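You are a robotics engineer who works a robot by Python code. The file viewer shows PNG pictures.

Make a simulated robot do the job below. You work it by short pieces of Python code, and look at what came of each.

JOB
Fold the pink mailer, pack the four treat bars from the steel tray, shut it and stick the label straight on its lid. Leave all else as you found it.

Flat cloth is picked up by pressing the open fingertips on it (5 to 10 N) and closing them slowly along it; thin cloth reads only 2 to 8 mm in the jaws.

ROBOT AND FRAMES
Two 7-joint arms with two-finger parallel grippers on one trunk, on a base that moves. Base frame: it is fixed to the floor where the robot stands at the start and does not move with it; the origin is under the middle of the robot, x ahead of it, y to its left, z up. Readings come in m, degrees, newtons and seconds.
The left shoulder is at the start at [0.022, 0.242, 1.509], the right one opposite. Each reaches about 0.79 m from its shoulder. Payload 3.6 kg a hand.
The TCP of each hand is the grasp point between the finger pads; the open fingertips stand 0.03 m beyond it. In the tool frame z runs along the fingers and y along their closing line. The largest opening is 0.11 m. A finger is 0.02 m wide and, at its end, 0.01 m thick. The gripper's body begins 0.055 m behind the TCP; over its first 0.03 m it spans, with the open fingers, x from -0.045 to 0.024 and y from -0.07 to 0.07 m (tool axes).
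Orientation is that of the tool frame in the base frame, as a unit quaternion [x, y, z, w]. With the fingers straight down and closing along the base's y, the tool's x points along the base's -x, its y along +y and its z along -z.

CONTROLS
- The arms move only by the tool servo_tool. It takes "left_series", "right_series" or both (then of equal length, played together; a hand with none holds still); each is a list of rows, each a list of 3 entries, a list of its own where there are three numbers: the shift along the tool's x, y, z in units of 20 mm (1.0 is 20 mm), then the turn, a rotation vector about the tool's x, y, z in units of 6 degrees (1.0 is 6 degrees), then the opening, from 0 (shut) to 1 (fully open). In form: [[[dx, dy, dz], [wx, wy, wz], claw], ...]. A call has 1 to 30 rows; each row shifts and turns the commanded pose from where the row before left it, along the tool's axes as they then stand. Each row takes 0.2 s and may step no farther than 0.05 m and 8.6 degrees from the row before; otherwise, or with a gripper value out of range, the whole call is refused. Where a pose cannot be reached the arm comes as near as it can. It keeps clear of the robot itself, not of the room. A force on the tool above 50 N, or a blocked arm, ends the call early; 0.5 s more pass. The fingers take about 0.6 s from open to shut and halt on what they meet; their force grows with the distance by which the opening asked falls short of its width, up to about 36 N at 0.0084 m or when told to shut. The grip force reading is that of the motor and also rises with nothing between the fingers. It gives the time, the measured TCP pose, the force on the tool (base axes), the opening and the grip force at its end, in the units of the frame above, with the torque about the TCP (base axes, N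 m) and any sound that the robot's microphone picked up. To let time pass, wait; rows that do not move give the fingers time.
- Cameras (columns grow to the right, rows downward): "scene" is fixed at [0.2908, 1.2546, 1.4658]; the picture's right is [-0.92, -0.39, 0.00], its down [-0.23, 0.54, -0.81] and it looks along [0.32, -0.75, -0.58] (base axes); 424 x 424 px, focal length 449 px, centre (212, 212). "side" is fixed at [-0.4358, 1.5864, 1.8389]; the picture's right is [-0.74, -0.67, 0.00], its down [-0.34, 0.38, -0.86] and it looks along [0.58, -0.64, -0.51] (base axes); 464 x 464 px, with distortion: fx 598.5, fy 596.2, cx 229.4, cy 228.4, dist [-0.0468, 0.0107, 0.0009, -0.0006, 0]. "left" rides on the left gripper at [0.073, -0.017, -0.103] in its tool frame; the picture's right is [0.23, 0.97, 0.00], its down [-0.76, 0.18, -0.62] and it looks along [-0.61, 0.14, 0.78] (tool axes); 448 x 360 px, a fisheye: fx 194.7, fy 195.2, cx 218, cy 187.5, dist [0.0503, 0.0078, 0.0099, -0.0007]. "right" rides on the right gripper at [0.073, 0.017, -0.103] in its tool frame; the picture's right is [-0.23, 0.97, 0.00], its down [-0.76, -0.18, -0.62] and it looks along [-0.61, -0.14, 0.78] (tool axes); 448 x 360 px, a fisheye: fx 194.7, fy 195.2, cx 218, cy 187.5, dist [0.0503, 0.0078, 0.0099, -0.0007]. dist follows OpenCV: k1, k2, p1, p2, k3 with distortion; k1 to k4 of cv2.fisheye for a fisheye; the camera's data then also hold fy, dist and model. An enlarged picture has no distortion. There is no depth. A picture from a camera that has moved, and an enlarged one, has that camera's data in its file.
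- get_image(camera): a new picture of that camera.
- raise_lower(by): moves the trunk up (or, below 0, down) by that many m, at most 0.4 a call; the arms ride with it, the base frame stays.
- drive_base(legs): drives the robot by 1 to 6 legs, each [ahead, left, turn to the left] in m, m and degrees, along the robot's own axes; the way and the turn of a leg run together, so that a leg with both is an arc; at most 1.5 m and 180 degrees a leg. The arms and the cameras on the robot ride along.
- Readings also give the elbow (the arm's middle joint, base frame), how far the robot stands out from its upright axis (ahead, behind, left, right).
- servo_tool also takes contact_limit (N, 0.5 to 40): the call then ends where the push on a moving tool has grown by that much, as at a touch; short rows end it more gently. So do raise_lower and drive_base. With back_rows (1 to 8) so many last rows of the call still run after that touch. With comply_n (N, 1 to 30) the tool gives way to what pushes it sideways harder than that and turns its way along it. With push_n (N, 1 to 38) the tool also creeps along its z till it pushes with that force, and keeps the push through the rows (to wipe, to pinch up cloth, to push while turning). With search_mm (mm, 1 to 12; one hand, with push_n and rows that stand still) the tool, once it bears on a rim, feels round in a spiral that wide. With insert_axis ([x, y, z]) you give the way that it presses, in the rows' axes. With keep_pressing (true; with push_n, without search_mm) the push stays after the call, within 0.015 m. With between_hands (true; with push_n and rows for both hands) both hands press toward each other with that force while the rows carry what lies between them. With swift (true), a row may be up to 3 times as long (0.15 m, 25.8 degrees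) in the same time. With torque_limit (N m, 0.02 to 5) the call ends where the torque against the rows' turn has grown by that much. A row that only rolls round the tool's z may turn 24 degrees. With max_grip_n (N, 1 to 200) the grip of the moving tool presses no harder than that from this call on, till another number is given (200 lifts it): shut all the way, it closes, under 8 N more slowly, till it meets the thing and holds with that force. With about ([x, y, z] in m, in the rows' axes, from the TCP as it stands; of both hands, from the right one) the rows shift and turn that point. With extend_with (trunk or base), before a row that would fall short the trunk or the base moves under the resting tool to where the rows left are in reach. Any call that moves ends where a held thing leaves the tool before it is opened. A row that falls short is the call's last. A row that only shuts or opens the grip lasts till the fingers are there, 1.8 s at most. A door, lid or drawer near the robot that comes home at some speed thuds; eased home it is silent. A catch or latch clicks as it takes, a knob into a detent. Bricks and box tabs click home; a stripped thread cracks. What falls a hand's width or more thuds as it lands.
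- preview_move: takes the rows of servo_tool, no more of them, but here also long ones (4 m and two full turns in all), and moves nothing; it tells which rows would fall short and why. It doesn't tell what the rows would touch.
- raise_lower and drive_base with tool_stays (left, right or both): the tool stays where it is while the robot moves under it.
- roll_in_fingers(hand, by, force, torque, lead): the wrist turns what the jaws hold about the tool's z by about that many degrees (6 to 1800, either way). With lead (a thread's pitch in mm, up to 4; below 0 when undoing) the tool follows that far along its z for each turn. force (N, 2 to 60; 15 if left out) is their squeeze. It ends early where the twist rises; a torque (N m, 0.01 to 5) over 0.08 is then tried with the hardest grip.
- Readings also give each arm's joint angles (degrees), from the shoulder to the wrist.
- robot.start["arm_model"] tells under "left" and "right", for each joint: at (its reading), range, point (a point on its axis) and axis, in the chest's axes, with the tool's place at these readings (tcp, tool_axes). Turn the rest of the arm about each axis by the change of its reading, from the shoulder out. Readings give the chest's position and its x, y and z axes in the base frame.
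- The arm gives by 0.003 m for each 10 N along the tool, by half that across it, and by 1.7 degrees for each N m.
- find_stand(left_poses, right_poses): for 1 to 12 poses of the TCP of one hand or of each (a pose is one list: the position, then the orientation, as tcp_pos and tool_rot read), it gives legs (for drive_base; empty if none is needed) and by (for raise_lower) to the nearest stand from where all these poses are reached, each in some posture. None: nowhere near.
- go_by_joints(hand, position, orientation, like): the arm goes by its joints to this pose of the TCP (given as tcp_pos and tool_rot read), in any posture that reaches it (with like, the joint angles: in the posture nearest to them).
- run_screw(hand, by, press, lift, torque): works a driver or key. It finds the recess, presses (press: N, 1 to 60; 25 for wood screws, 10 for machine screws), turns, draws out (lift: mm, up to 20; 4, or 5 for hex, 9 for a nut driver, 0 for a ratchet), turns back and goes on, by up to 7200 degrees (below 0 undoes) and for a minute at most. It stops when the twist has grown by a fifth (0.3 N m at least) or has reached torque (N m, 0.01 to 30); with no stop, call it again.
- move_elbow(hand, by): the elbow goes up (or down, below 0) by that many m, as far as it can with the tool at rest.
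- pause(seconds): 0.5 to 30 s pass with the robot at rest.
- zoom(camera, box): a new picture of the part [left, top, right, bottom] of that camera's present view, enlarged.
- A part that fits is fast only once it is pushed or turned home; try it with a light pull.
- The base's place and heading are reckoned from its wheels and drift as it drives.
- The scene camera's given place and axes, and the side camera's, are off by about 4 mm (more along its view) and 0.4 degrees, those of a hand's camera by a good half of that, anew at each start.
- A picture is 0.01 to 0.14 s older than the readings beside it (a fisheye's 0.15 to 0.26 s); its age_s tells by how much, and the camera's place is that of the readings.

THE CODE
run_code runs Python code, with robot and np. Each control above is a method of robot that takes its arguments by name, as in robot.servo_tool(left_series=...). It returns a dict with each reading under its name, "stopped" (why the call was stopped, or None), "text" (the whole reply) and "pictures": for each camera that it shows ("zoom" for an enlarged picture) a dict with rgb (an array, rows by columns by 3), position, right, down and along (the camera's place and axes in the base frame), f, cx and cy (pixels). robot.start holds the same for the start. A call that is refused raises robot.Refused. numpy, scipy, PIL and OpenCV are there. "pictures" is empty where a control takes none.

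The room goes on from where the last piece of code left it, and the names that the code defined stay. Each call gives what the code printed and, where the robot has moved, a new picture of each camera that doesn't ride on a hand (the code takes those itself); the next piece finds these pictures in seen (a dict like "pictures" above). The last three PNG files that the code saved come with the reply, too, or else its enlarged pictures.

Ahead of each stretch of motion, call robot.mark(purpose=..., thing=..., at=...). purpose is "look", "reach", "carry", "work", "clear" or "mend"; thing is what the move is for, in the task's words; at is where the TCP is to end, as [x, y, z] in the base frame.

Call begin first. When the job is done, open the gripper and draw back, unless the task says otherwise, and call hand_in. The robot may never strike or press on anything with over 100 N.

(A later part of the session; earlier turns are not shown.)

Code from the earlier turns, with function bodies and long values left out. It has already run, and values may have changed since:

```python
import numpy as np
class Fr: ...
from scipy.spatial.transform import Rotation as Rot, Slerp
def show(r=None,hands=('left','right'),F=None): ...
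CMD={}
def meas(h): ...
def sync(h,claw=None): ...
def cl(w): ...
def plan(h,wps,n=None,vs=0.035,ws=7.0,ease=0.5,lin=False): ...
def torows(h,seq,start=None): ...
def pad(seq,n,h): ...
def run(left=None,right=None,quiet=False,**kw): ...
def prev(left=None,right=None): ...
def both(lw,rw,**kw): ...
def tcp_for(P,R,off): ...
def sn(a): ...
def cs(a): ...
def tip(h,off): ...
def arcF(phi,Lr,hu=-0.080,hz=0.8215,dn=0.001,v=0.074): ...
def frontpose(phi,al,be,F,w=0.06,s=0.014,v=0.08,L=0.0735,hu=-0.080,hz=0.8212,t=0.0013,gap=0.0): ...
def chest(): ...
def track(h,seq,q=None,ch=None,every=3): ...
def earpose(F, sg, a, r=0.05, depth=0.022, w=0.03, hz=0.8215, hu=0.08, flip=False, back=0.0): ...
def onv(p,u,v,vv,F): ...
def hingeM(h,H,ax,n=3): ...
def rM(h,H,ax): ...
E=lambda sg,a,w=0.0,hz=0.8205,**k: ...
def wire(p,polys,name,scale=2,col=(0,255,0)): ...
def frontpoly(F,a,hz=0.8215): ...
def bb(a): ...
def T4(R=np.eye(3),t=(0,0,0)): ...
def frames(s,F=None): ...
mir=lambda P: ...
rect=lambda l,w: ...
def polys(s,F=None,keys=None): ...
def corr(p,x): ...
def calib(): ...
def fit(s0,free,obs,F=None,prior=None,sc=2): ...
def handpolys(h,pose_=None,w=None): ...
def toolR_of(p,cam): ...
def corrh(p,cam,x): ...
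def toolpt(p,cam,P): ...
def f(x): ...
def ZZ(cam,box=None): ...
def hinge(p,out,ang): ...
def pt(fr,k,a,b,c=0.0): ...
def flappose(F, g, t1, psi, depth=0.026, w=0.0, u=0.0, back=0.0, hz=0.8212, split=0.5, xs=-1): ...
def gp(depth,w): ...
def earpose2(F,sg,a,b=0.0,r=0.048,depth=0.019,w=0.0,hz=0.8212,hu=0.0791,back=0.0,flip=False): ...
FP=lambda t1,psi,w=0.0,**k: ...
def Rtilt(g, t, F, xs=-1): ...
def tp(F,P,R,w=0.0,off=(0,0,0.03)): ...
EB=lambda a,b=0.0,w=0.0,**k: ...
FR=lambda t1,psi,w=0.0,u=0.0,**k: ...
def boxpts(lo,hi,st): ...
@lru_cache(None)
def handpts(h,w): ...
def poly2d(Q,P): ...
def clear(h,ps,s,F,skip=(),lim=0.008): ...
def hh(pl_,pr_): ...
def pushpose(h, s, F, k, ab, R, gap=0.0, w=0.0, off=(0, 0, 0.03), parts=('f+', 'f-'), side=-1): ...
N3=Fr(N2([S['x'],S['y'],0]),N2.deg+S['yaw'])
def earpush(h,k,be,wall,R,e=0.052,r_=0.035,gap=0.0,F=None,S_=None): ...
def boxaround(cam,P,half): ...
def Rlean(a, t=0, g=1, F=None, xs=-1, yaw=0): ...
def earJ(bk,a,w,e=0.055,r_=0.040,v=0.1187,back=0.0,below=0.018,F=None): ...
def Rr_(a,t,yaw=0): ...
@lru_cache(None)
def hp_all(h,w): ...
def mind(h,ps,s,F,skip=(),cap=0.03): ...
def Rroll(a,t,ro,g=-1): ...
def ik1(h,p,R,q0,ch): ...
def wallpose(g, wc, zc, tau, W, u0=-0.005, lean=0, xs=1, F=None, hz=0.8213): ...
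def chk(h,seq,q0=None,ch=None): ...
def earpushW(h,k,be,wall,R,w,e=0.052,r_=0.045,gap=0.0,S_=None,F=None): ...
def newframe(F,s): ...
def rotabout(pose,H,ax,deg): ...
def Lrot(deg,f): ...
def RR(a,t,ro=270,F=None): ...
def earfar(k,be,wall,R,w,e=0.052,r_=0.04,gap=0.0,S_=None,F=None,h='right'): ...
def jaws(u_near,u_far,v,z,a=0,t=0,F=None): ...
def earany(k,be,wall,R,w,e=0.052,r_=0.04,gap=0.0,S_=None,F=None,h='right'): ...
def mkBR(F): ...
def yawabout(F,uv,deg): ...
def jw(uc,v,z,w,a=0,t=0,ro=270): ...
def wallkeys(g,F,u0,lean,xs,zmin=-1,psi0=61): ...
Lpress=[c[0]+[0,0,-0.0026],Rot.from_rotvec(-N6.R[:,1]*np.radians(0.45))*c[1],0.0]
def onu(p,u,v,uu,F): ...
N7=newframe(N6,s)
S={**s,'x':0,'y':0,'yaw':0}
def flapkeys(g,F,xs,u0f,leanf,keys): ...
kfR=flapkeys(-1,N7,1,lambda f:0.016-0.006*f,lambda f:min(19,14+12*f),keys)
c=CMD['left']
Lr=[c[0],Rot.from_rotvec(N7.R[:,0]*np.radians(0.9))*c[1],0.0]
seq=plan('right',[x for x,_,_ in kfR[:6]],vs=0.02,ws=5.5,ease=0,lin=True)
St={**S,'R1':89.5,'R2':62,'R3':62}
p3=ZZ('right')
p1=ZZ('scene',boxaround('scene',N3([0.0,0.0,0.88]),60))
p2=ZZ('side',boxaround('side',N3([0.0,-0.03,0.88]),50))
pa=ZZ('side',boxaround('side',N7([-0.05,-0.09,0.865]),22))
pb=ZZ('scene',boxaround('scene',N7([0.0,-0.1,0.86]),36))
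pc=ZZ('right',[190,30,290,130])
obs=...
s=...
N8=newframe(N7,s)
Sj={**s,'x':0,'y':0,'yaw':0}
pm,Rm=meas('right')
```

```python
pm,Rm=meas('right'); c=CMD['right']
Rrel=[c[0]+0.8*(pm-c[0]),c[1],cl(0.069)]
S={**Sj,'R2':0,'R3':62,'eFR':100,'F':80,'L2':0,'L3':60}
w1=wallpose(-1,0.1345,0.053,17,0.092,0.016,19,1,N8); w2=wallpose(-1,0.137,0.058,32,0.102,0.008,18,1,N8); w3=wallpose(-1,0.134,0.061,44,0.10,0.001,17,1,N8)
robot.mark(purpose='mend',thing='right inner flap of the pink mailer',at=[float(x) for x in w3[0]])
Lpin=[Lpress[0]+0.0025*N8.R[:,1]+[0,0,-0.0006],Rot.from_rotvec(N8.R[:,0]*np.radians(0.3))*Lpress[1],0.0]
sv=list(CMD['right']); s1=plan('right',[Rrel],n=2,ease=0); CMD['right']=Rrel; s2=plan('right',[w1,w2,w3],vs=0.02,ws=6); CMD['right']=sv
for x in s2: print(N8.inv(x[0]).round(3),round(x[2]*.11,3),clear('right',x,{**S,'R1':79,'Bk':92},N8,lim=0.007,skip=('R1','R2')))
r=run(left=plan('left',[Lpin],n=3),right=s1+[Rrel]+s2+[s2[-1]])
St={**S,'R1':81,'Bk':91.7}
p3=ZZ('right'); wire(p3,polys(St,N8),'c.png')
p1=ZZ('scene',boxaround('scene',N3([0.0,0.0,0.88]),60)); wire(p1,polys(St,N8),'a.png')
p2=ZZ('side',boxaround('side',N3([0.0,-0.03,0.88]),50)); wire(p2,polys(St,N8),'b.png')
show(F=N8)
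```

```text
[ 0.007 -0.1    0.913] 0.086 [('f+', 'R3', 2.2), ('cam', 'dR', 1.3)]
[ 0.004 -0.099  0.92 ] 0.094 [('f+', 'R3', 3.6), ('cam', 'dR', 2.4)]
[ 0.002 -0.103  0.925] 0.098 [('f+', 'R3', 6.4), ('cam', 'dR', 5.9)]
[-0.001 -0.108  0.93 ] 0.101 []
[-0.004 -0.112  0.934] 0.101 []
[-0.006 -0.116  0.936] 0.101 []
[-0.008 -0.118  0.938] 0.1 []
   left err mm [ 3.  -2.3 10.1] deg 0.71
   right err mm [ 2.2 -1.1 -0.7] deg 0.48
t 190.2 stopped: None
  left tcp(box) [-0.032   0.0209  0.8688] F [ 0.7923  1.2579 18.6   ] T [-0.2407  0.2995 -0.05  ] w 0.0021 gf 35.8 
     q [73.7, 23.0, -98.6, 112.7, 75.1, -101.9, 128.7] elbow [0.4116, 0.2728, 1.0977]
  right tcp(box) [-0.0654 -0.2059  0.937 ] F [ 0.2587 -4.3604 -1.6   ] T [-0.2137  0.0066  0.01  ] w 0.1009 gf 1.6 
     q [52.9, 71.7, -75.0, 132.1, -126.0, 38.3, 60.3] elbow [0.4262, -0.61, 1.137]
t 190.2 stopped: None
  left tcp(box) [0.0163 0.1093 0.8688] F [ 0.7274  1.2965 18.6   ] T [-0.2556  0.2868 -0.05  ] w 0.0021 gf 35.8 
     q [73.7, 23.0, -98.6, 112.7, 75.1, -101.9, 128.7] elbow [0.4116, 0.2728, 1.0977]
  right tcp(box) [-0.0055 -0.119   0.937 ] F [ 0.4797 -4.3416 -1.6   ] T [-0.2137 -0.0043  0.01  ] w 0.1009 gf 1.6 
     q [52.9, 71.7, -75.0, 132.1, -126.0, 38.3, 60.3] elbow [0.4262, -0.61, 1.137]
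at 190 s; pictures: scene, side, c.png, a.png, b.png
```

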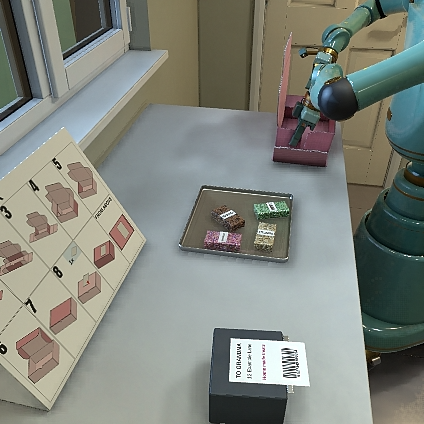

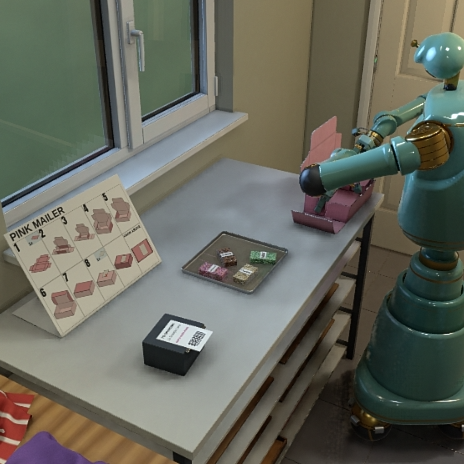

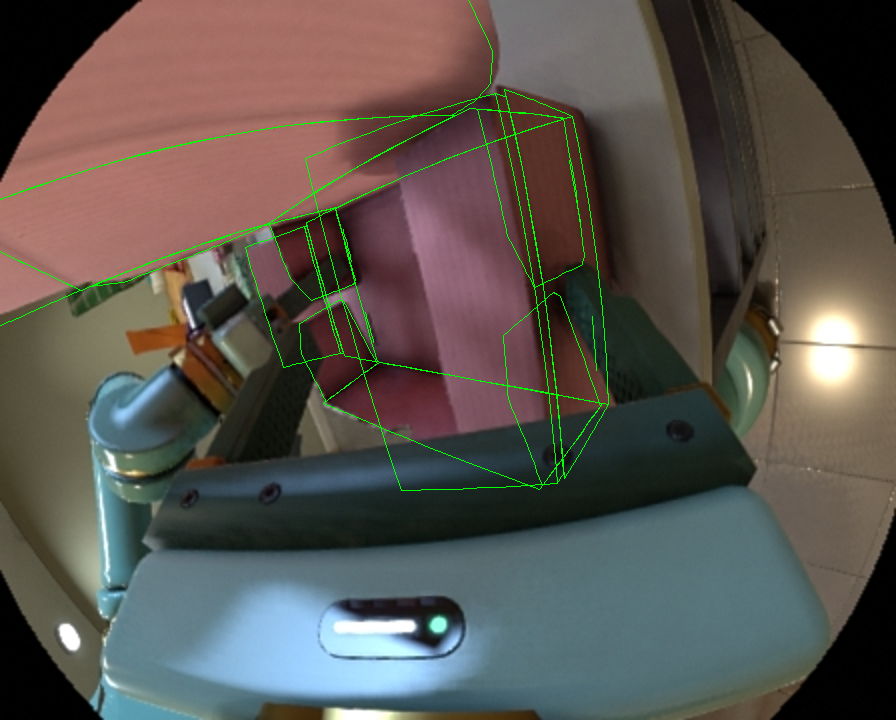

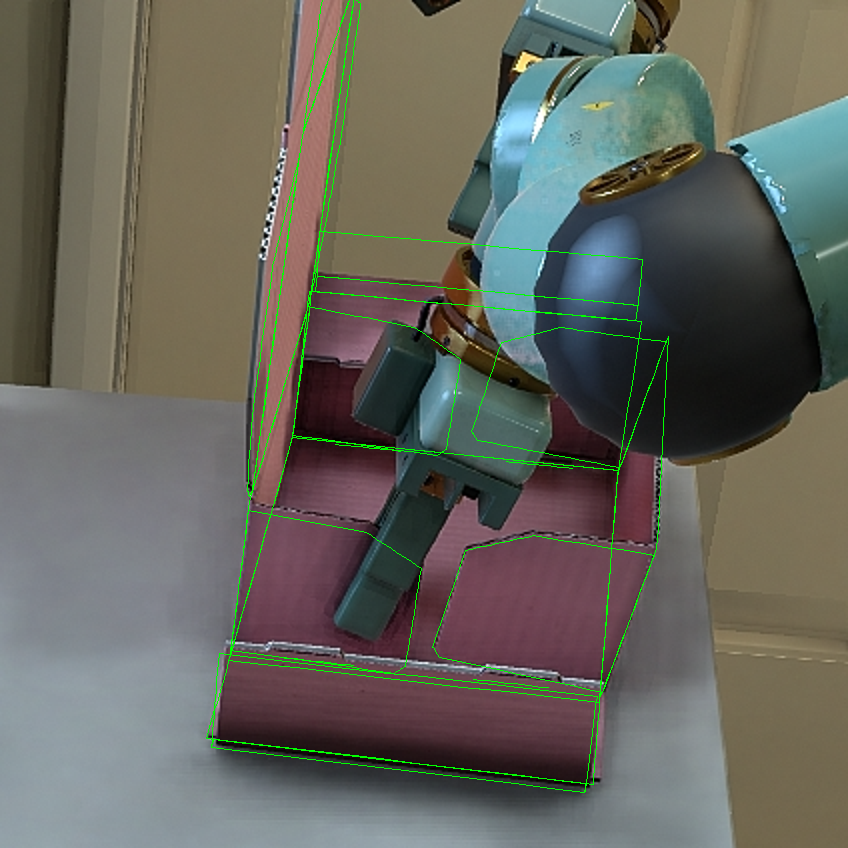

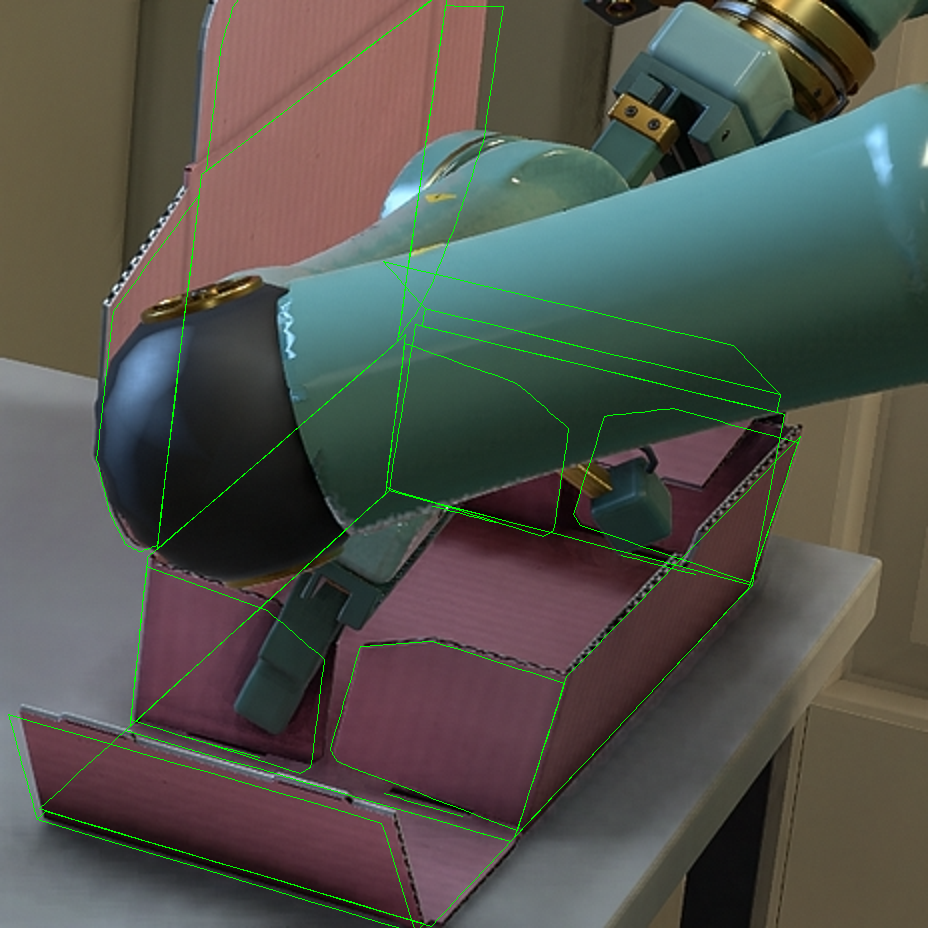

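```python
pa=ZZ('side',boxaround('side',N7([-0.05,-0.09,0.865]),22))
pb=ZZ('scene',boxaround('scene',N7([0.0,-0.1,0.86]),36))
pc=ZZ('right',[180,20,310,150])
St={**S,'R1':83,'Bk':91.5,'R3':108,'F':82}
wire(pa,polys(St,N8),'a.png'); wire(pb,polys(St,N8),'b.png'); wire(pc,polys(St,N8),'c.png')
```

```text
at 190 s; pictures: a.png, b.png, c.png
```

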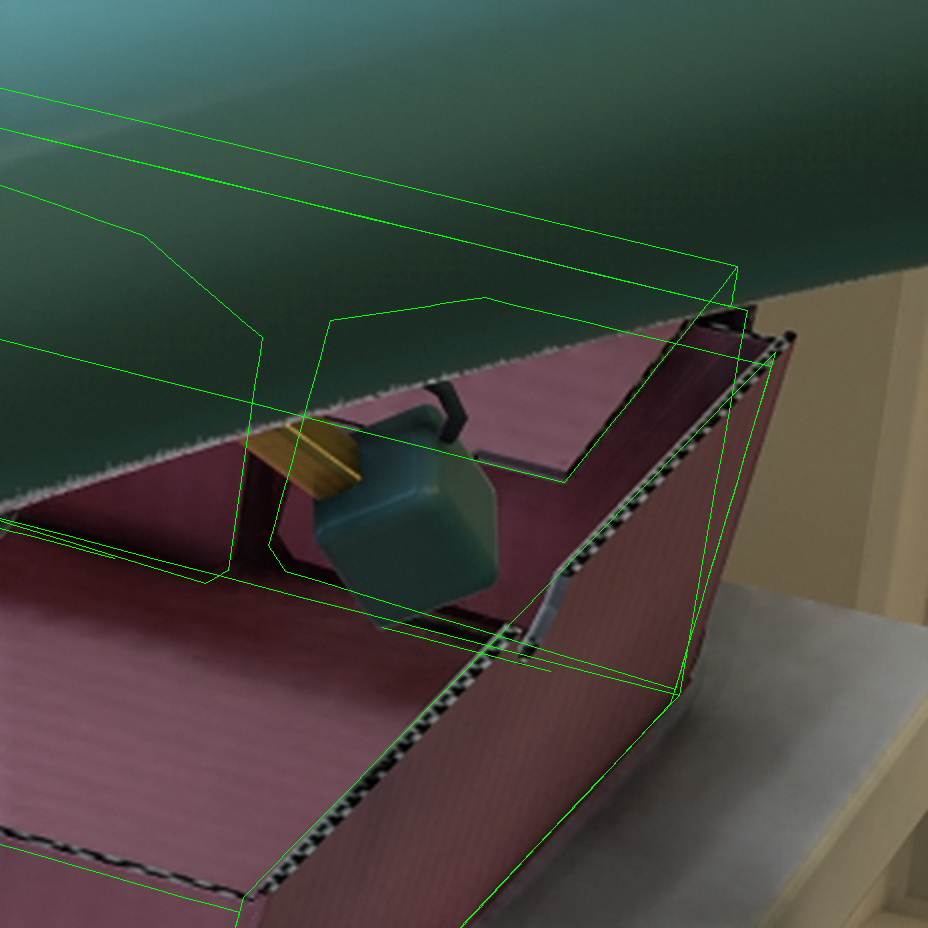

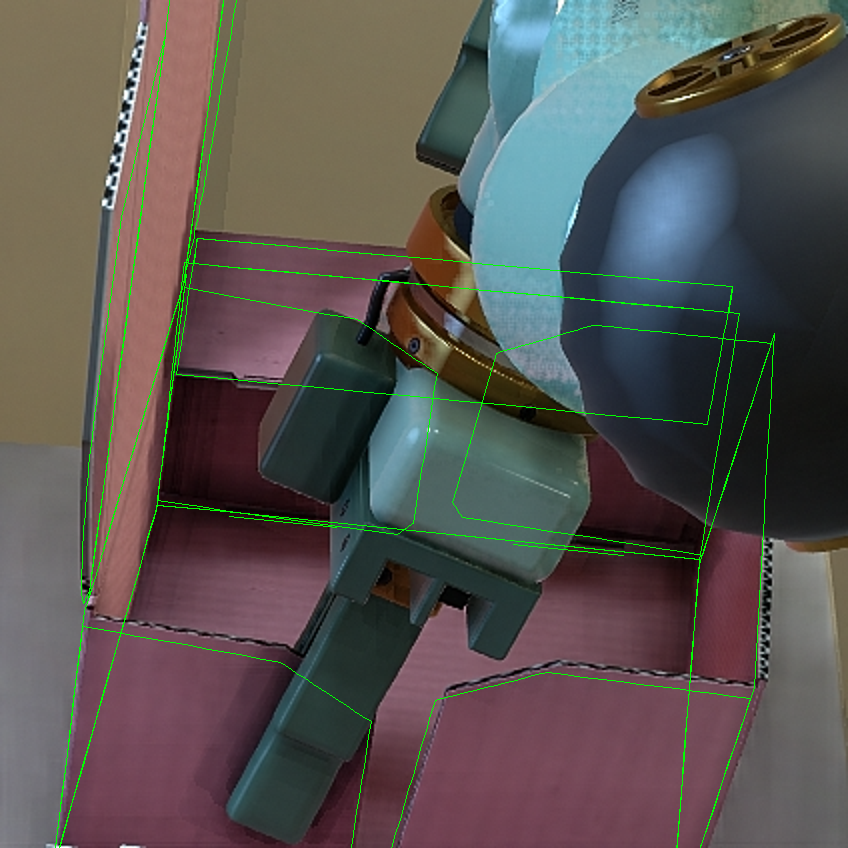

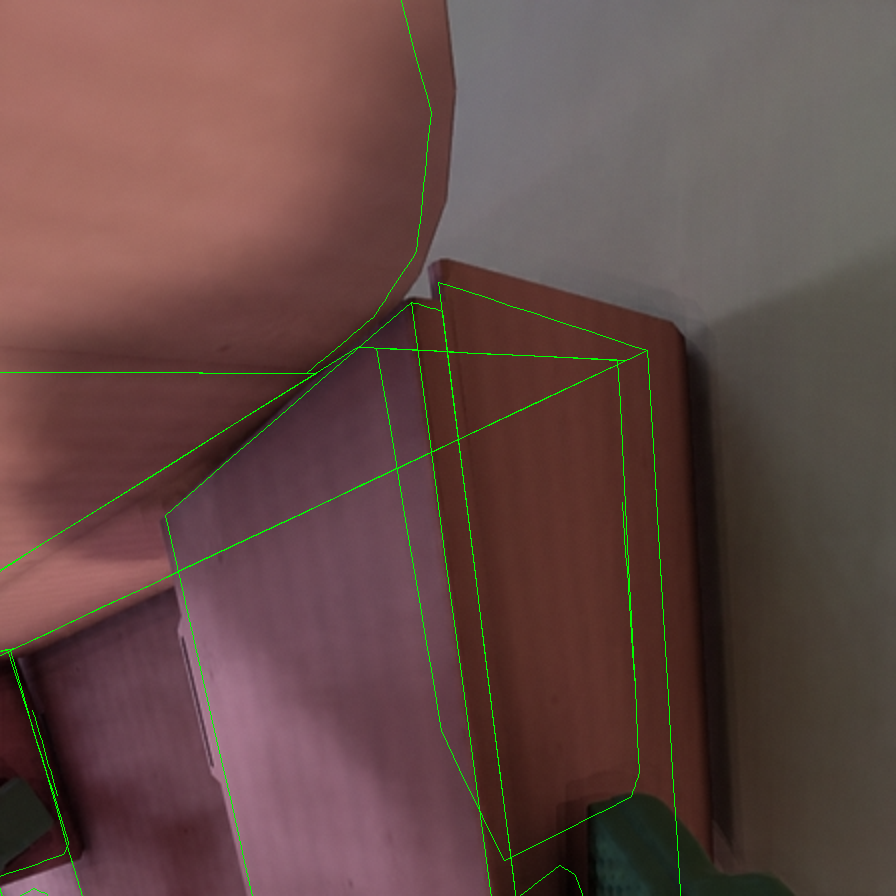

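```python
obs=[(p1,'L1',(0.073,0.08),(599,779)),(p1,'L1',(0.073,-0.08),(208,736)),(pb,'Bk',(0.071,0.120),(88,617)),(pb,'F',(0.073,-0.120),(763,682)),
(p2,'base',(-0.058,0.118),(471,809)),(p2,'base',(-0.026,0.118),(391,791)),(p2,'base',(0.058,0.118),(187,735)),(p2,'base',(0.026,0.118),(264,752)),(p2,'lid',(0.156,0.112),(190,168)),
(pa,'F',(0.073,0.120),(791,335)),(pa,'F',(0.073,-0.120),(258,897)),(pa,'R3',(0.072,-0.074),(566,474)),(pa,'eFR',(0.076,-0.007),(280,535)),(pa,'base',(-0.08,-0.123),(692,684)),(pa,'R1',(0.073,-0.08),(755,310)),
(pb,'R3',(0.0,0.077),(197,231)),(pb,'R3',(0.072,0.074),(180,371)),(pb,'base',(-0.08,-0.12),(697,545)),
(pc,'R1',(0.073,0.08),(437,264)),(pc,'R3',(0.0,0.077),(408,298)),(pc,'R1',(0.0,0.08),(678,332)),(pc,'R3',(0.072,0.074),(161,518)),(pc,'dR',(0.048,0.036),(455,90)),(pc,'dR',(0.03,0.015),(446,205))]
s=fit({**St,'R1':87},['x','y','z','yaw','roll','Bk','F','eFR','R1','R2','R3'],obs,F=N8,prior={'Bk':3,'yaw':30,'R2':100,'R3':100,'z':0.003,'roll':3})
N9=newframe(N8,s); Sj={**s,'x':0,'y':0,'yaw':0}
wire(pb,polys(Sj,N9),'c.png'); wire(pa,polys(Sj,N9),'b.png'); wire(pc,polys(Sj,N9),'a.png')
show(F=N9); print(N9.deg,N9.c)
pm,Rm=meas('right'); print('outer tip',N9.inv(pm+Rm.apply([0,0.0505,0.03])),'inner',N9.inv(pm+Rm.apply([0,-0.0505,0.03])))
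```

```text
{'x': -0.0002, 'y': -0.0056, 'z': 0.8217, 'yaw': 0.1, 'roll': -0.4, 'Bk': 90.6, 'F': 81.2, 'eFR': 103.4, 'R1': 85.6, 'R2': 5.4, 'R3': 100.0}
res mm [2.1 0.8 1.5 0.8 2.  0.2 1.4 1.7 2.2 0.3 1.4 0.2 0.4 1.2 2.3 0.2 1.1 2.4 1.7 0.6 1.2 0.8 5.9 0.7]
t 190.2 stopped: None
  left tcp(box) [0.0168 0.1148 0.8688] F [ 0.7298  1.2952 18.6   ] T [-0.255   0.2873 -0.05  ] w 0.0021 gf 35.8 
     q [73.7, 23.0, -98.6, 112.7, 75.1, -101.9, 128.7] elbow [0.4116, 0.2728, 1.0977]
  right tcp(box) [-0.0055 -0.1134  0.937 ] F [ 0.4718 -4.3425 -1.6   ] T [-0.2137 -0.0039  0.01  ] w 0.1009 gf 1.6 
     q [52.9, 71.7, -75.0, 132.1, -126.0, 38.3, 60.3] elbow [0.4262, -0.61, 1.137]
9.74508611693686 [ 0.5513 -0.1013  0.    ]
outer tip [ 0.0031 -0.1303  0.8814] inner [ 0.0036 -0.0571  0.951 ]
at 190 s; pictures: c.png, b.png, a.png
```

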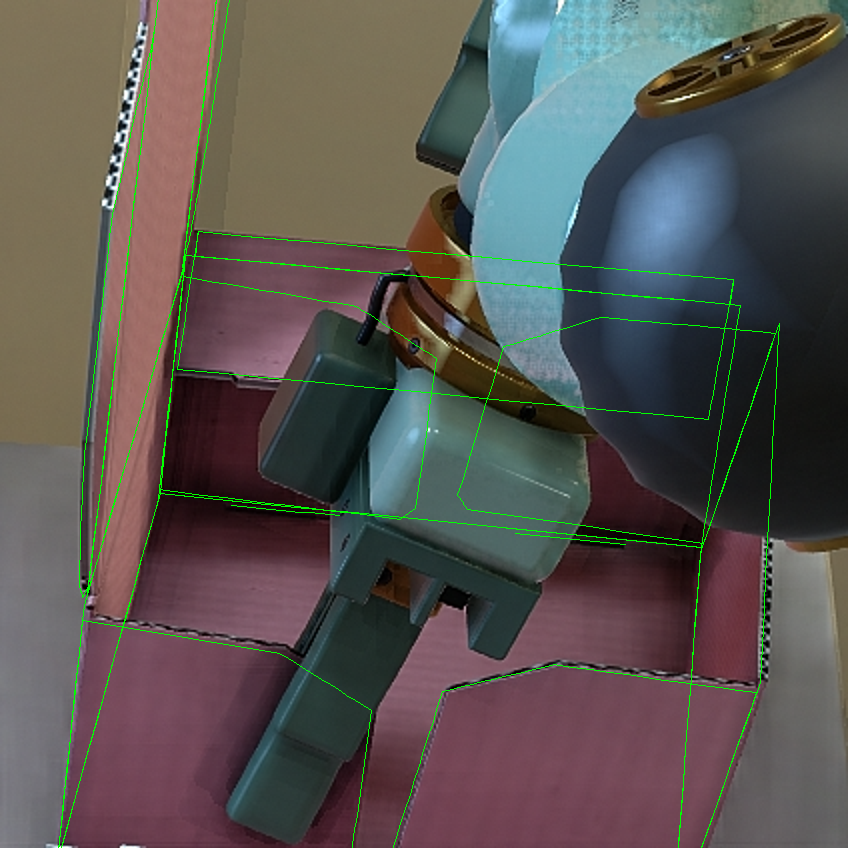

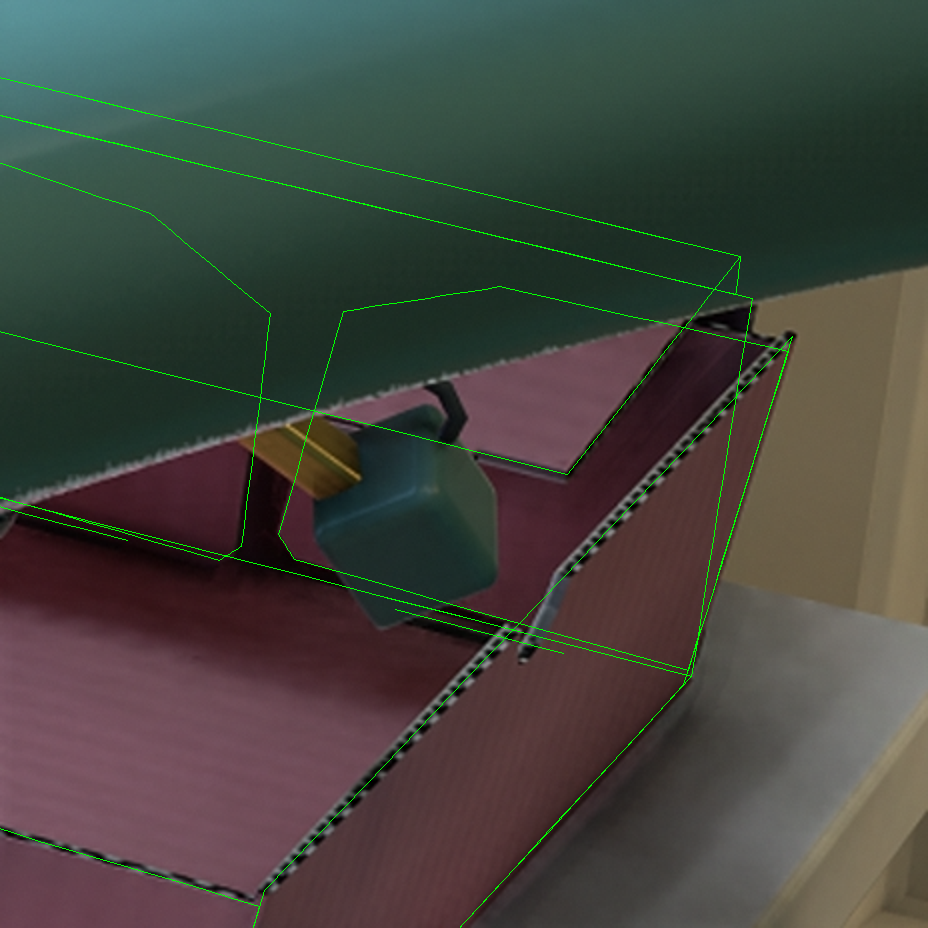

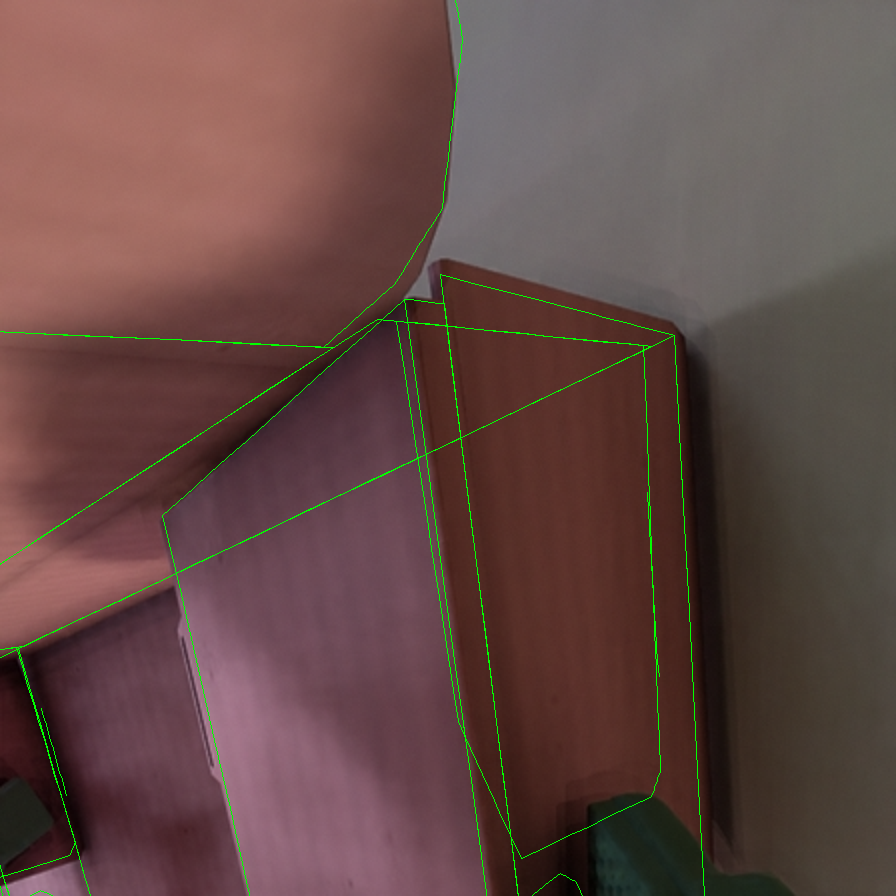

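```python
def flap2(g,F,xs,keys,u0,lean,dv=0.0,t1=90):
    out=[]
    for a,rho,zc in keys:
        H2=np.array([0.1226+0.0796*cs(t1),0.0796*sn(t1)])
        I=H2+rho*np.array([cs(a),sn(a)])+0.0012*np.array([sn(a),-cs(a)]); C=np.array([0.1238+zc*cs(t1),zc])
        tau=np.degrees(np.arctan2(I[1]-C[1],C[0]-I[0]))
        out.append(wallpose(g,C[0]-dv,C[1],tau,np.linalg.norm(I-C),u0,lean,xs,F))
    return out
S={**Sj,'z':0.8213,'roll':0,'R2':0}
kf=flap2(-1,N9,1,[(165,.047,.059),(180,.044,.056),(191,.043,.052),(203,.043,.045),(214,.043,.039),(225,.044,.034),(235,.045,.031)],0.001,17,dv=0.001)
for x,a in zip(kf,(191,191,191,203,214,225,235)): print(N9.inv(x[0]).round(3),'W %.3f'%(x[2]*.11),'tau %.0f'%np.degrees(np.arcsin((x[1].as_matrix()[:,1]@N9.R)[2])),[c_ for c_ in clear('right',x,{**S,'R1':90,'R3':a-90},N9,lim=0.012,skip=('R1','R2'))])
robot.mark(purpose='work',thing='right inner flap of the pink mailer',at=[float(x) for x in kf[-1][0]])
seq=plan('right',kf[:3],vs=0.02,ws=5,ease=0,lin=True); r=run(right=seq); show(F=N9)
seq=plan('right',kf[3:],vs=0.008,ws=4,ease=0,lin=True); print(len(seq)); r=run(right=seq,contact_limit=12)
St={**S,'R1':90,'R3':145}
pa=ZZ('side',boxaround('side',N7([-0.05,-0.09,0.865]),22))
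pb=ZZ('scene',boxaround('scene',N7([0.0,-0.1,0.86]),36))
pc=ZZ('right',[150,30,310,190])
wire(pa,polys(St,N9),'a.png'); wire(pb,polys(St,N9),'b.png'); wire(pc,polys(St,N9),'c.png')
show(F=N9)
```

```text
[-0.008 -0.117  0.92 ] W 0.057 tau -36 [('f+', 'eBR', 8.1), ('f+', 'R3', 11.2)]
[-0.008 -0.114  0.915] W 0.052 tau -29 [('f+', 'eBR', 6.9), ('f+', 'R3', 11.0), ('f-', 'R3', 6.5), ('cam', 'dR', 11.9)]
[-0.008 -0.113  0.91 ] W 0.048 tau -25 [('f+', 'eBR', 5.7), ('f+', 'R3', 11.1), ('f-', 'R3', 0.0), ('cam', 'dR', 12.0)]
[-0.008 -0.114  0.902] W 0.045 tau -25 [('f+', 'eBR', 5.6), ('f-', 'R3', 0.0)]
[-0.008 -0.116  0.895] W 0.041 tau -25 [('f+', 'eBR', 5.6), ('f-', 'eFR', 10.3), ('f-', 'R3', 0.0)]
[-0.008 -0.118  0.889] W 0.037 tau -25 [('f+', 'eBR', 6.0), ('f-', 'eFR', 3.7), ('f-', 'R3', 0.0)]
[-0.008 -0.12   0.885] W 0.031 tau -24 [('f+', 'eBR', 6.0), ('f-', 'eFR', 0.0), ('f-', 'R3', 0.5)]
   right err mm [ 3.6 -0.9  0.7] deg 0.32
t 191.6 stopped: None
  right tcp(box) [-0.0641 -0.2065  0.9102] F [ 0.0311 -4.0024  5.1   ] T [-0.0304  0.0477 -0.02  ] w 0.0484 gf 7.0 
     q [59.5, 63.3, -80.9, 133.2, -148.3, 65.0, 63.9] elbow [0.4624, -0.5773, 1.1223]
t 191.6 stopped: None
  left tcp(box) [0.0177 0.1148 0.8676] F [ 1.4824  3.9054 18.7   ] T [-0.1668 -0.1438  0.19  ] w 0.0021 gf 35.8 
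     q [73.6, 22.9, -98.7, 112.4, 75.1, -102.3, 129.3] elbow [0.4116, 0.2728, 1.0977]
  right tcp(box) [-0.0042 -0.1139  0.9102] F [ 0.2269 -3.9961  5.1   ] T [-0.0327  0.0462 -0.02  ] w 0.0484 gf 7.0 
     q [59.5, 63.3, -80.9, 133.2, -148.3, 65.0, 63.9] elbow [0.4624, -0.5773, 1.1223]
4
   right err mm [0. 0. 0.] deg 0.0
t 192.6 stopped: stopped in row 2 (right hand): the force on the tool changed by as much as was asked; the commanded pose now lies on the row's line, as far along as the tool got
  right tcp(box) [-0.0635 -0.2074  0.9114] F [ 0.3787 -2.4406  3.3   ] T [-0.0466  0.0206 -0.02  ] w 0.0437 gf 4.2 
     q [59.2, 63.5, -80.5, 133.4, -148.3, 64.9, 63.6] elbow [0.4656, -0.5808, 1.1212]
t 192.6 stopped: stopped in row 2 (right hand): the force on the tool changed by as much as was asked; the commanded pose now lies on the row's line, as far along as the tool got
  left tcp(box) [0.0177 0.1164 0.8683] F [0.893  1.0642 1.9   ] T [-0.049   0.0693  0.06  ] w 0.0021 gf 35.5 
     q [73.8, 23.1, -98.5, 112.4, 75.4, -102.2, 129.2] elbow [0.4125, 0.277, 1.095]
  right tcp(box) [-0.0035 -0.1148  0.9114] F [ 0.4977 -2.4192  3.3   ] T [-0.0476  0.0183 -0.02  ] w 0.0437 gf 4.2 
     q [59.2, 63.5, -80.5, 133.4, -148.3, 64.9, 63.6] elbow [0.4656, -0.5808, 1.1212]
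at 193 s; pictures: scene, side, a.png, b.png, c.png
```

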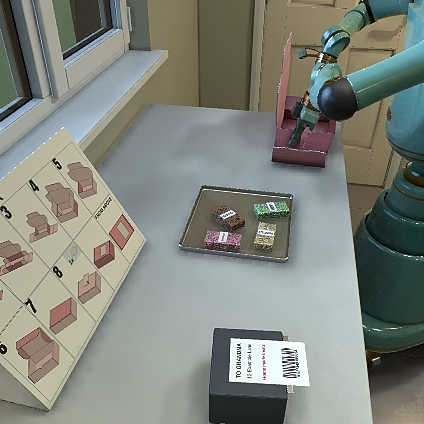

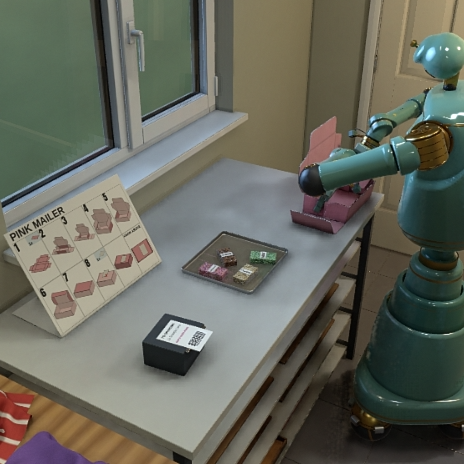

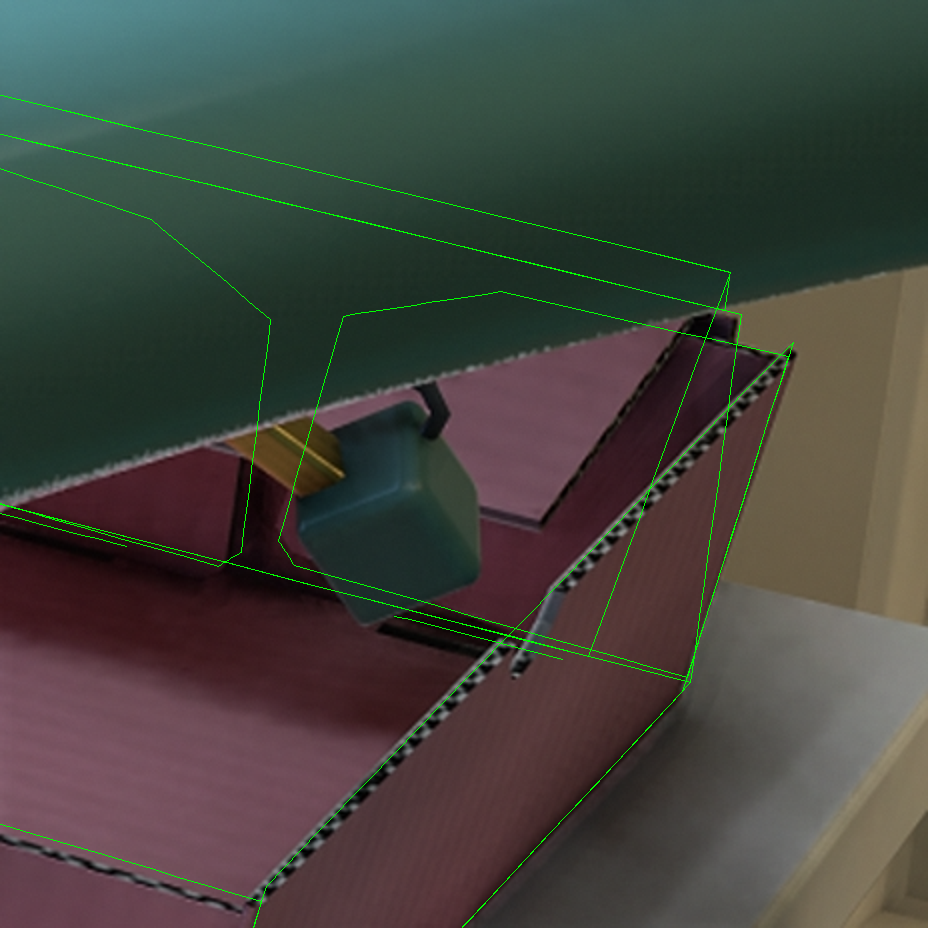

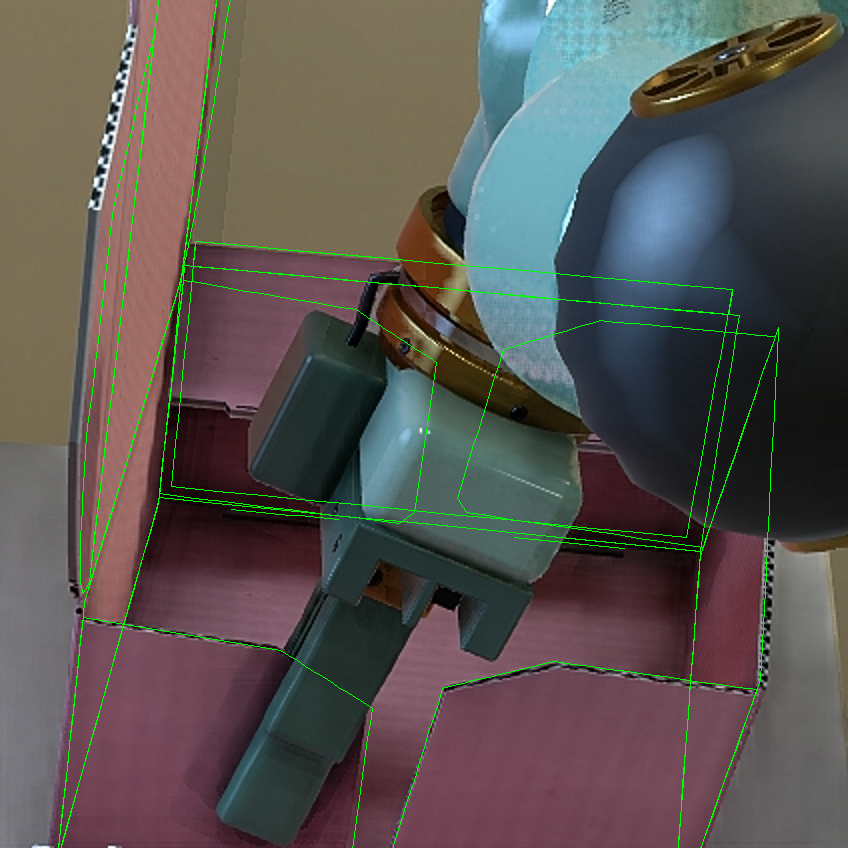

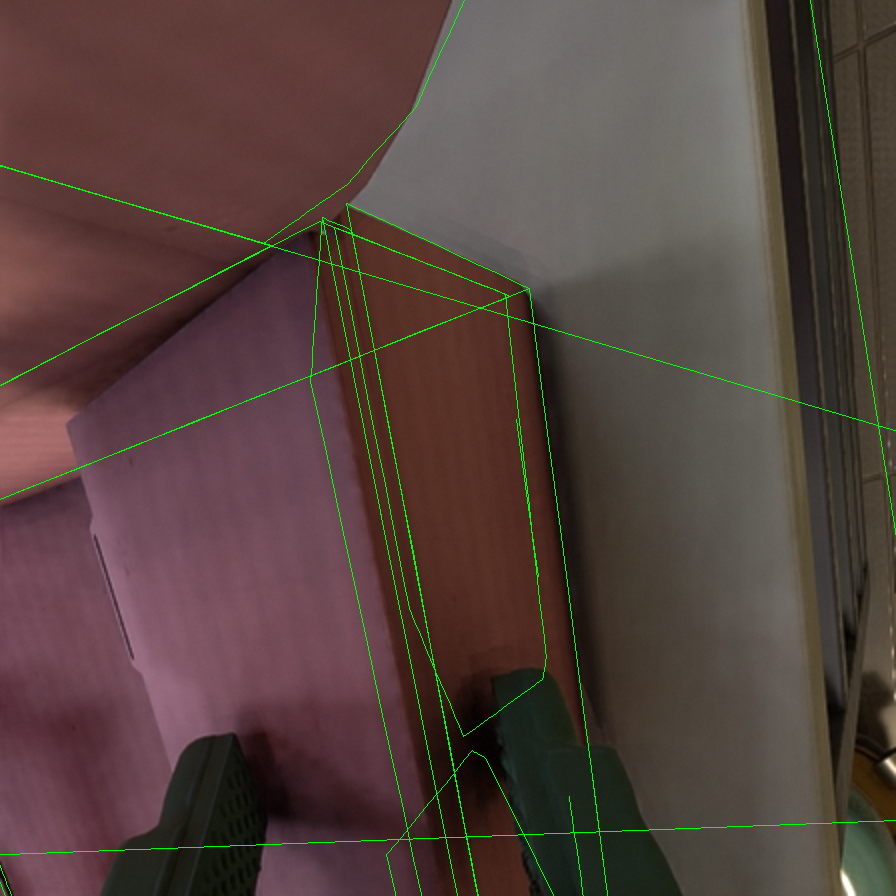

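```python
sync('left',0.0); sync('right',cl(0.0437))
pm,Rm=meas('right'); print('outer tip',N9.inv(pm+Rm.apply([0,0.0219,0.03])),'inner',N9.inv(pm+Rm.apply([0,-0.0219,0.03])))
kf=flap2(-1,N9,1,[(205,.047,.047),(215,.051,.041),(224,.054,.035),(231,.056,.030)],0.004,17,dv=0.0)
for x in kf: print(N9.inv(x[0]).round(3),'W %.3f'%(x[2]*.11),'tau %.0f'%np.degrees(np.arcsin((x[1].as_matrix()[:,1]@N9.R)[2])))
seq=plan('right',kf,vs=0.008,ws=4,ease=0,lin=True); print(len(seq)); r=run(right=seq,contact_limit=24)
St={**S,'R1':90,'R3':141,'F':86,'eFR':92}
pa=ZZ('side',boxaround('side',N7([-0.05,-0.09,0.865]),22))
pb=ZZ('scene',boxaround('scene',N7([0.0,-0.1,0.86]),36))
pc=ZZ('right',[150,30,310,190])
wire(pa,polys(St,N9),'a.png'); wire(pb,polys(St,N9),'b.png'); wire(pc,polys(St,N9),'c.png')
show(F=N9)
```

```text
outer tip [ 0.0056 -0.1223  0.8762] inner [ 0.0055 -0.0827  0.8949]
[-0.005 -0.11   0.903] W 0.046 tau -17
[-0.005 -0.109  0.895] W 0.045 tau -13
[-0.005 -0.109  0.888] W 0.042 tau -11
[-0.005 -0.11   0.883] W 0.038 tau -10
5
   right err mm [0. 0. 0.] deg 0.0
t 193.9 stopped: stopped in row 4 (right hand): the force on the tool changed by as much as was asked; the commanded pose now lies on the row's line, as far along as the tool got
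  right tcp(box) [-0.0636 -0.2036  0.9114] F [-1.628 -2.711  4.4  ] T [-0.0011  0.0412 -0.05  ] w 0.0437 gf 5.2 
     q [62.1, 59.5, -82.3, 133.8, -153.2, 75.2, 62.3] elbow [0.4787, -0.5619, 1.1173]
t 193.9 stopped: stopped in row 4 (right hand): the force on the tool changed by as much as was asked; the commanded pose now lies on the row's line, as far along as the tool got
  left tcp(box) [0.0179 0.1167 0.8684] F [-0.1373  2.1543  1.4   ] T [-0.0149 -0.0279  0.08  ] w 0.0021 gf 36.4 
     q [73.8, 23.1, -98.4, 112.4, 75.5, -102.2, 129.1] elbow [0.4143, 0.2742, 1.0986]
  right tcp(box) [-0.0039 -0.1109  0.9114] F [-1.4934 -2.7874  4.4   ] T [-0.0031  0.0411 -0.05  ] w 0.0437 gf 5.2 
     q [62.1, 59.5, -82.3, 133.8, -153.2, 75.2, 62.3] elbow [0.4787, -0.5619, 1.1173]
at 194 s; pictures: scene, side, a.png, b.png, c.png
```

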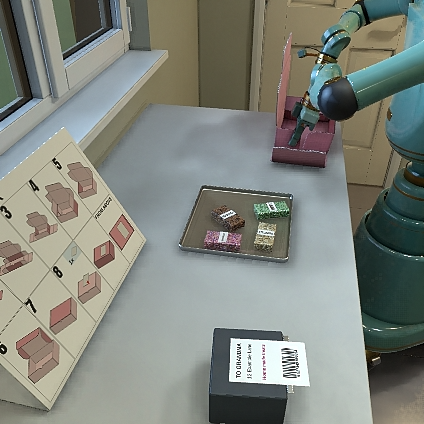

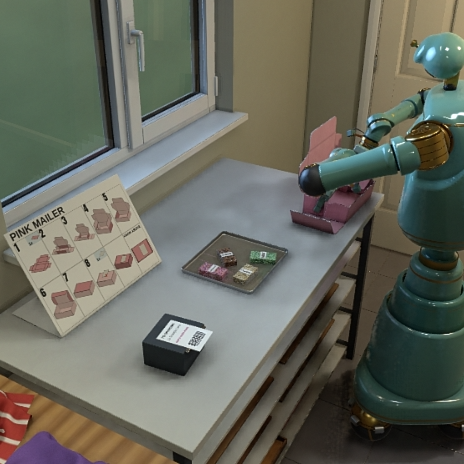

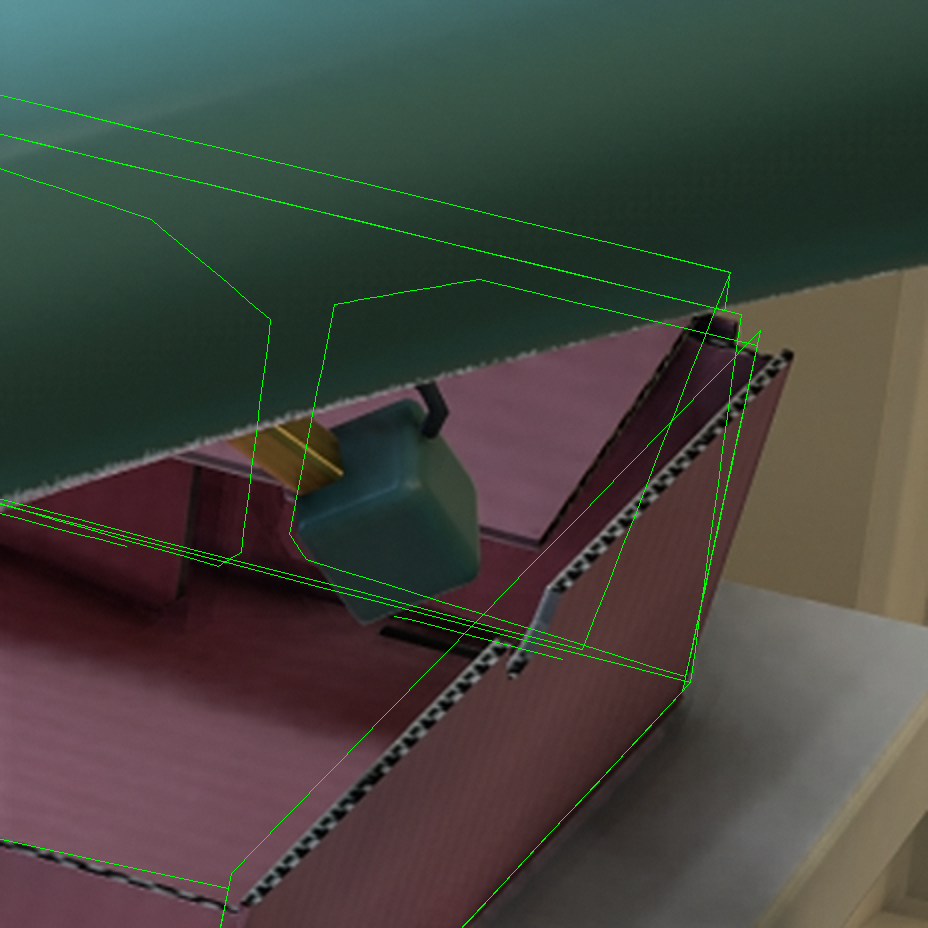

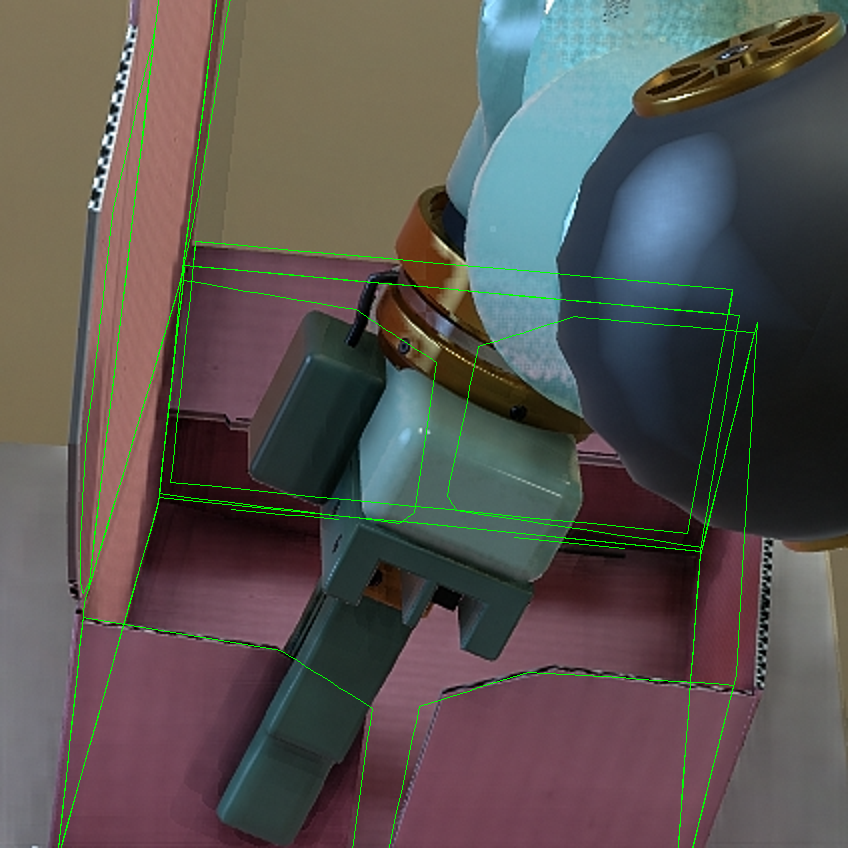

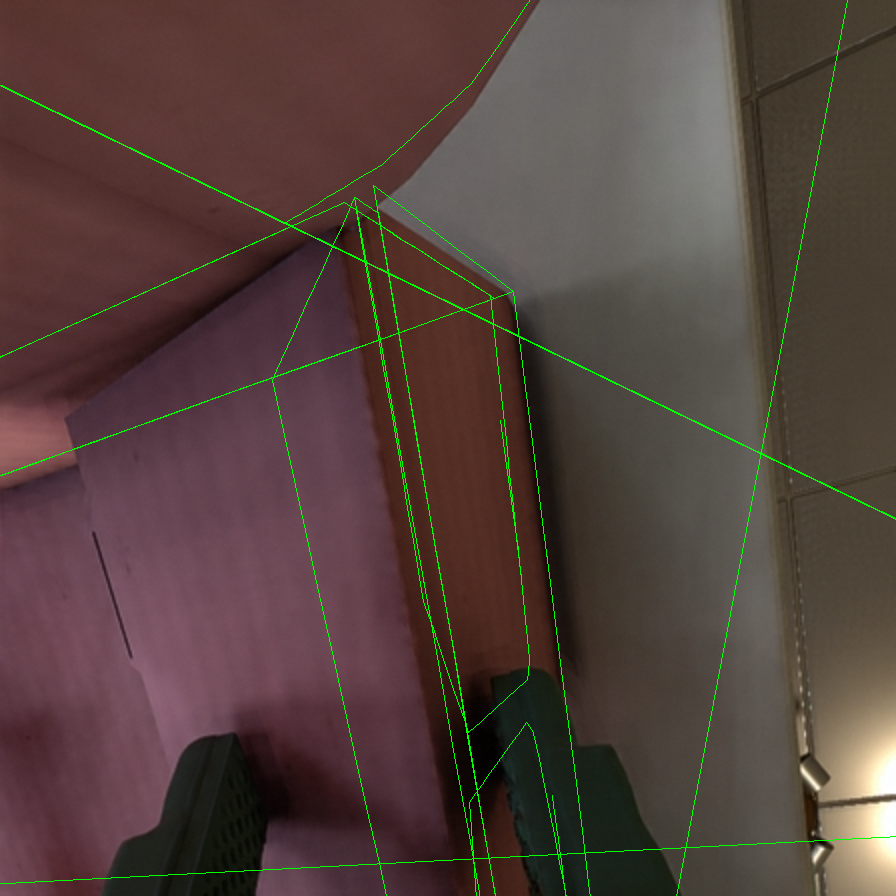

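```python
pd=ZZ('right',[190,50,250,110]); pe=ZZ('scene',boxaround('scene',N9([0.07,-0.11,0.885]),12)); pf=ZZ('side',boxaround('side',N9([-0.075,-0.115,0.885]),9))
wire(pd,[],'a.png'); wire(pe,[],'b.png'); wire(pf,[],'c.png')
pm,Rm=meas('right'); print('outer tip',N9.inv(pm+Rm.apply([0,0.0219,0.03])),'inner',N9.inv(pm+Rm.apply([0,-0.0219,0.03])))
print(N9.inv(pd['position']))
```

```text
outer tip [ 0.0052 -0.1219  0.8771] inner [ 0.0048 -0.0807  0.8917]
[ 0.0347 -0.1658  1.0173]
at 194 s; pictures: a.png, b.png, c.png
```

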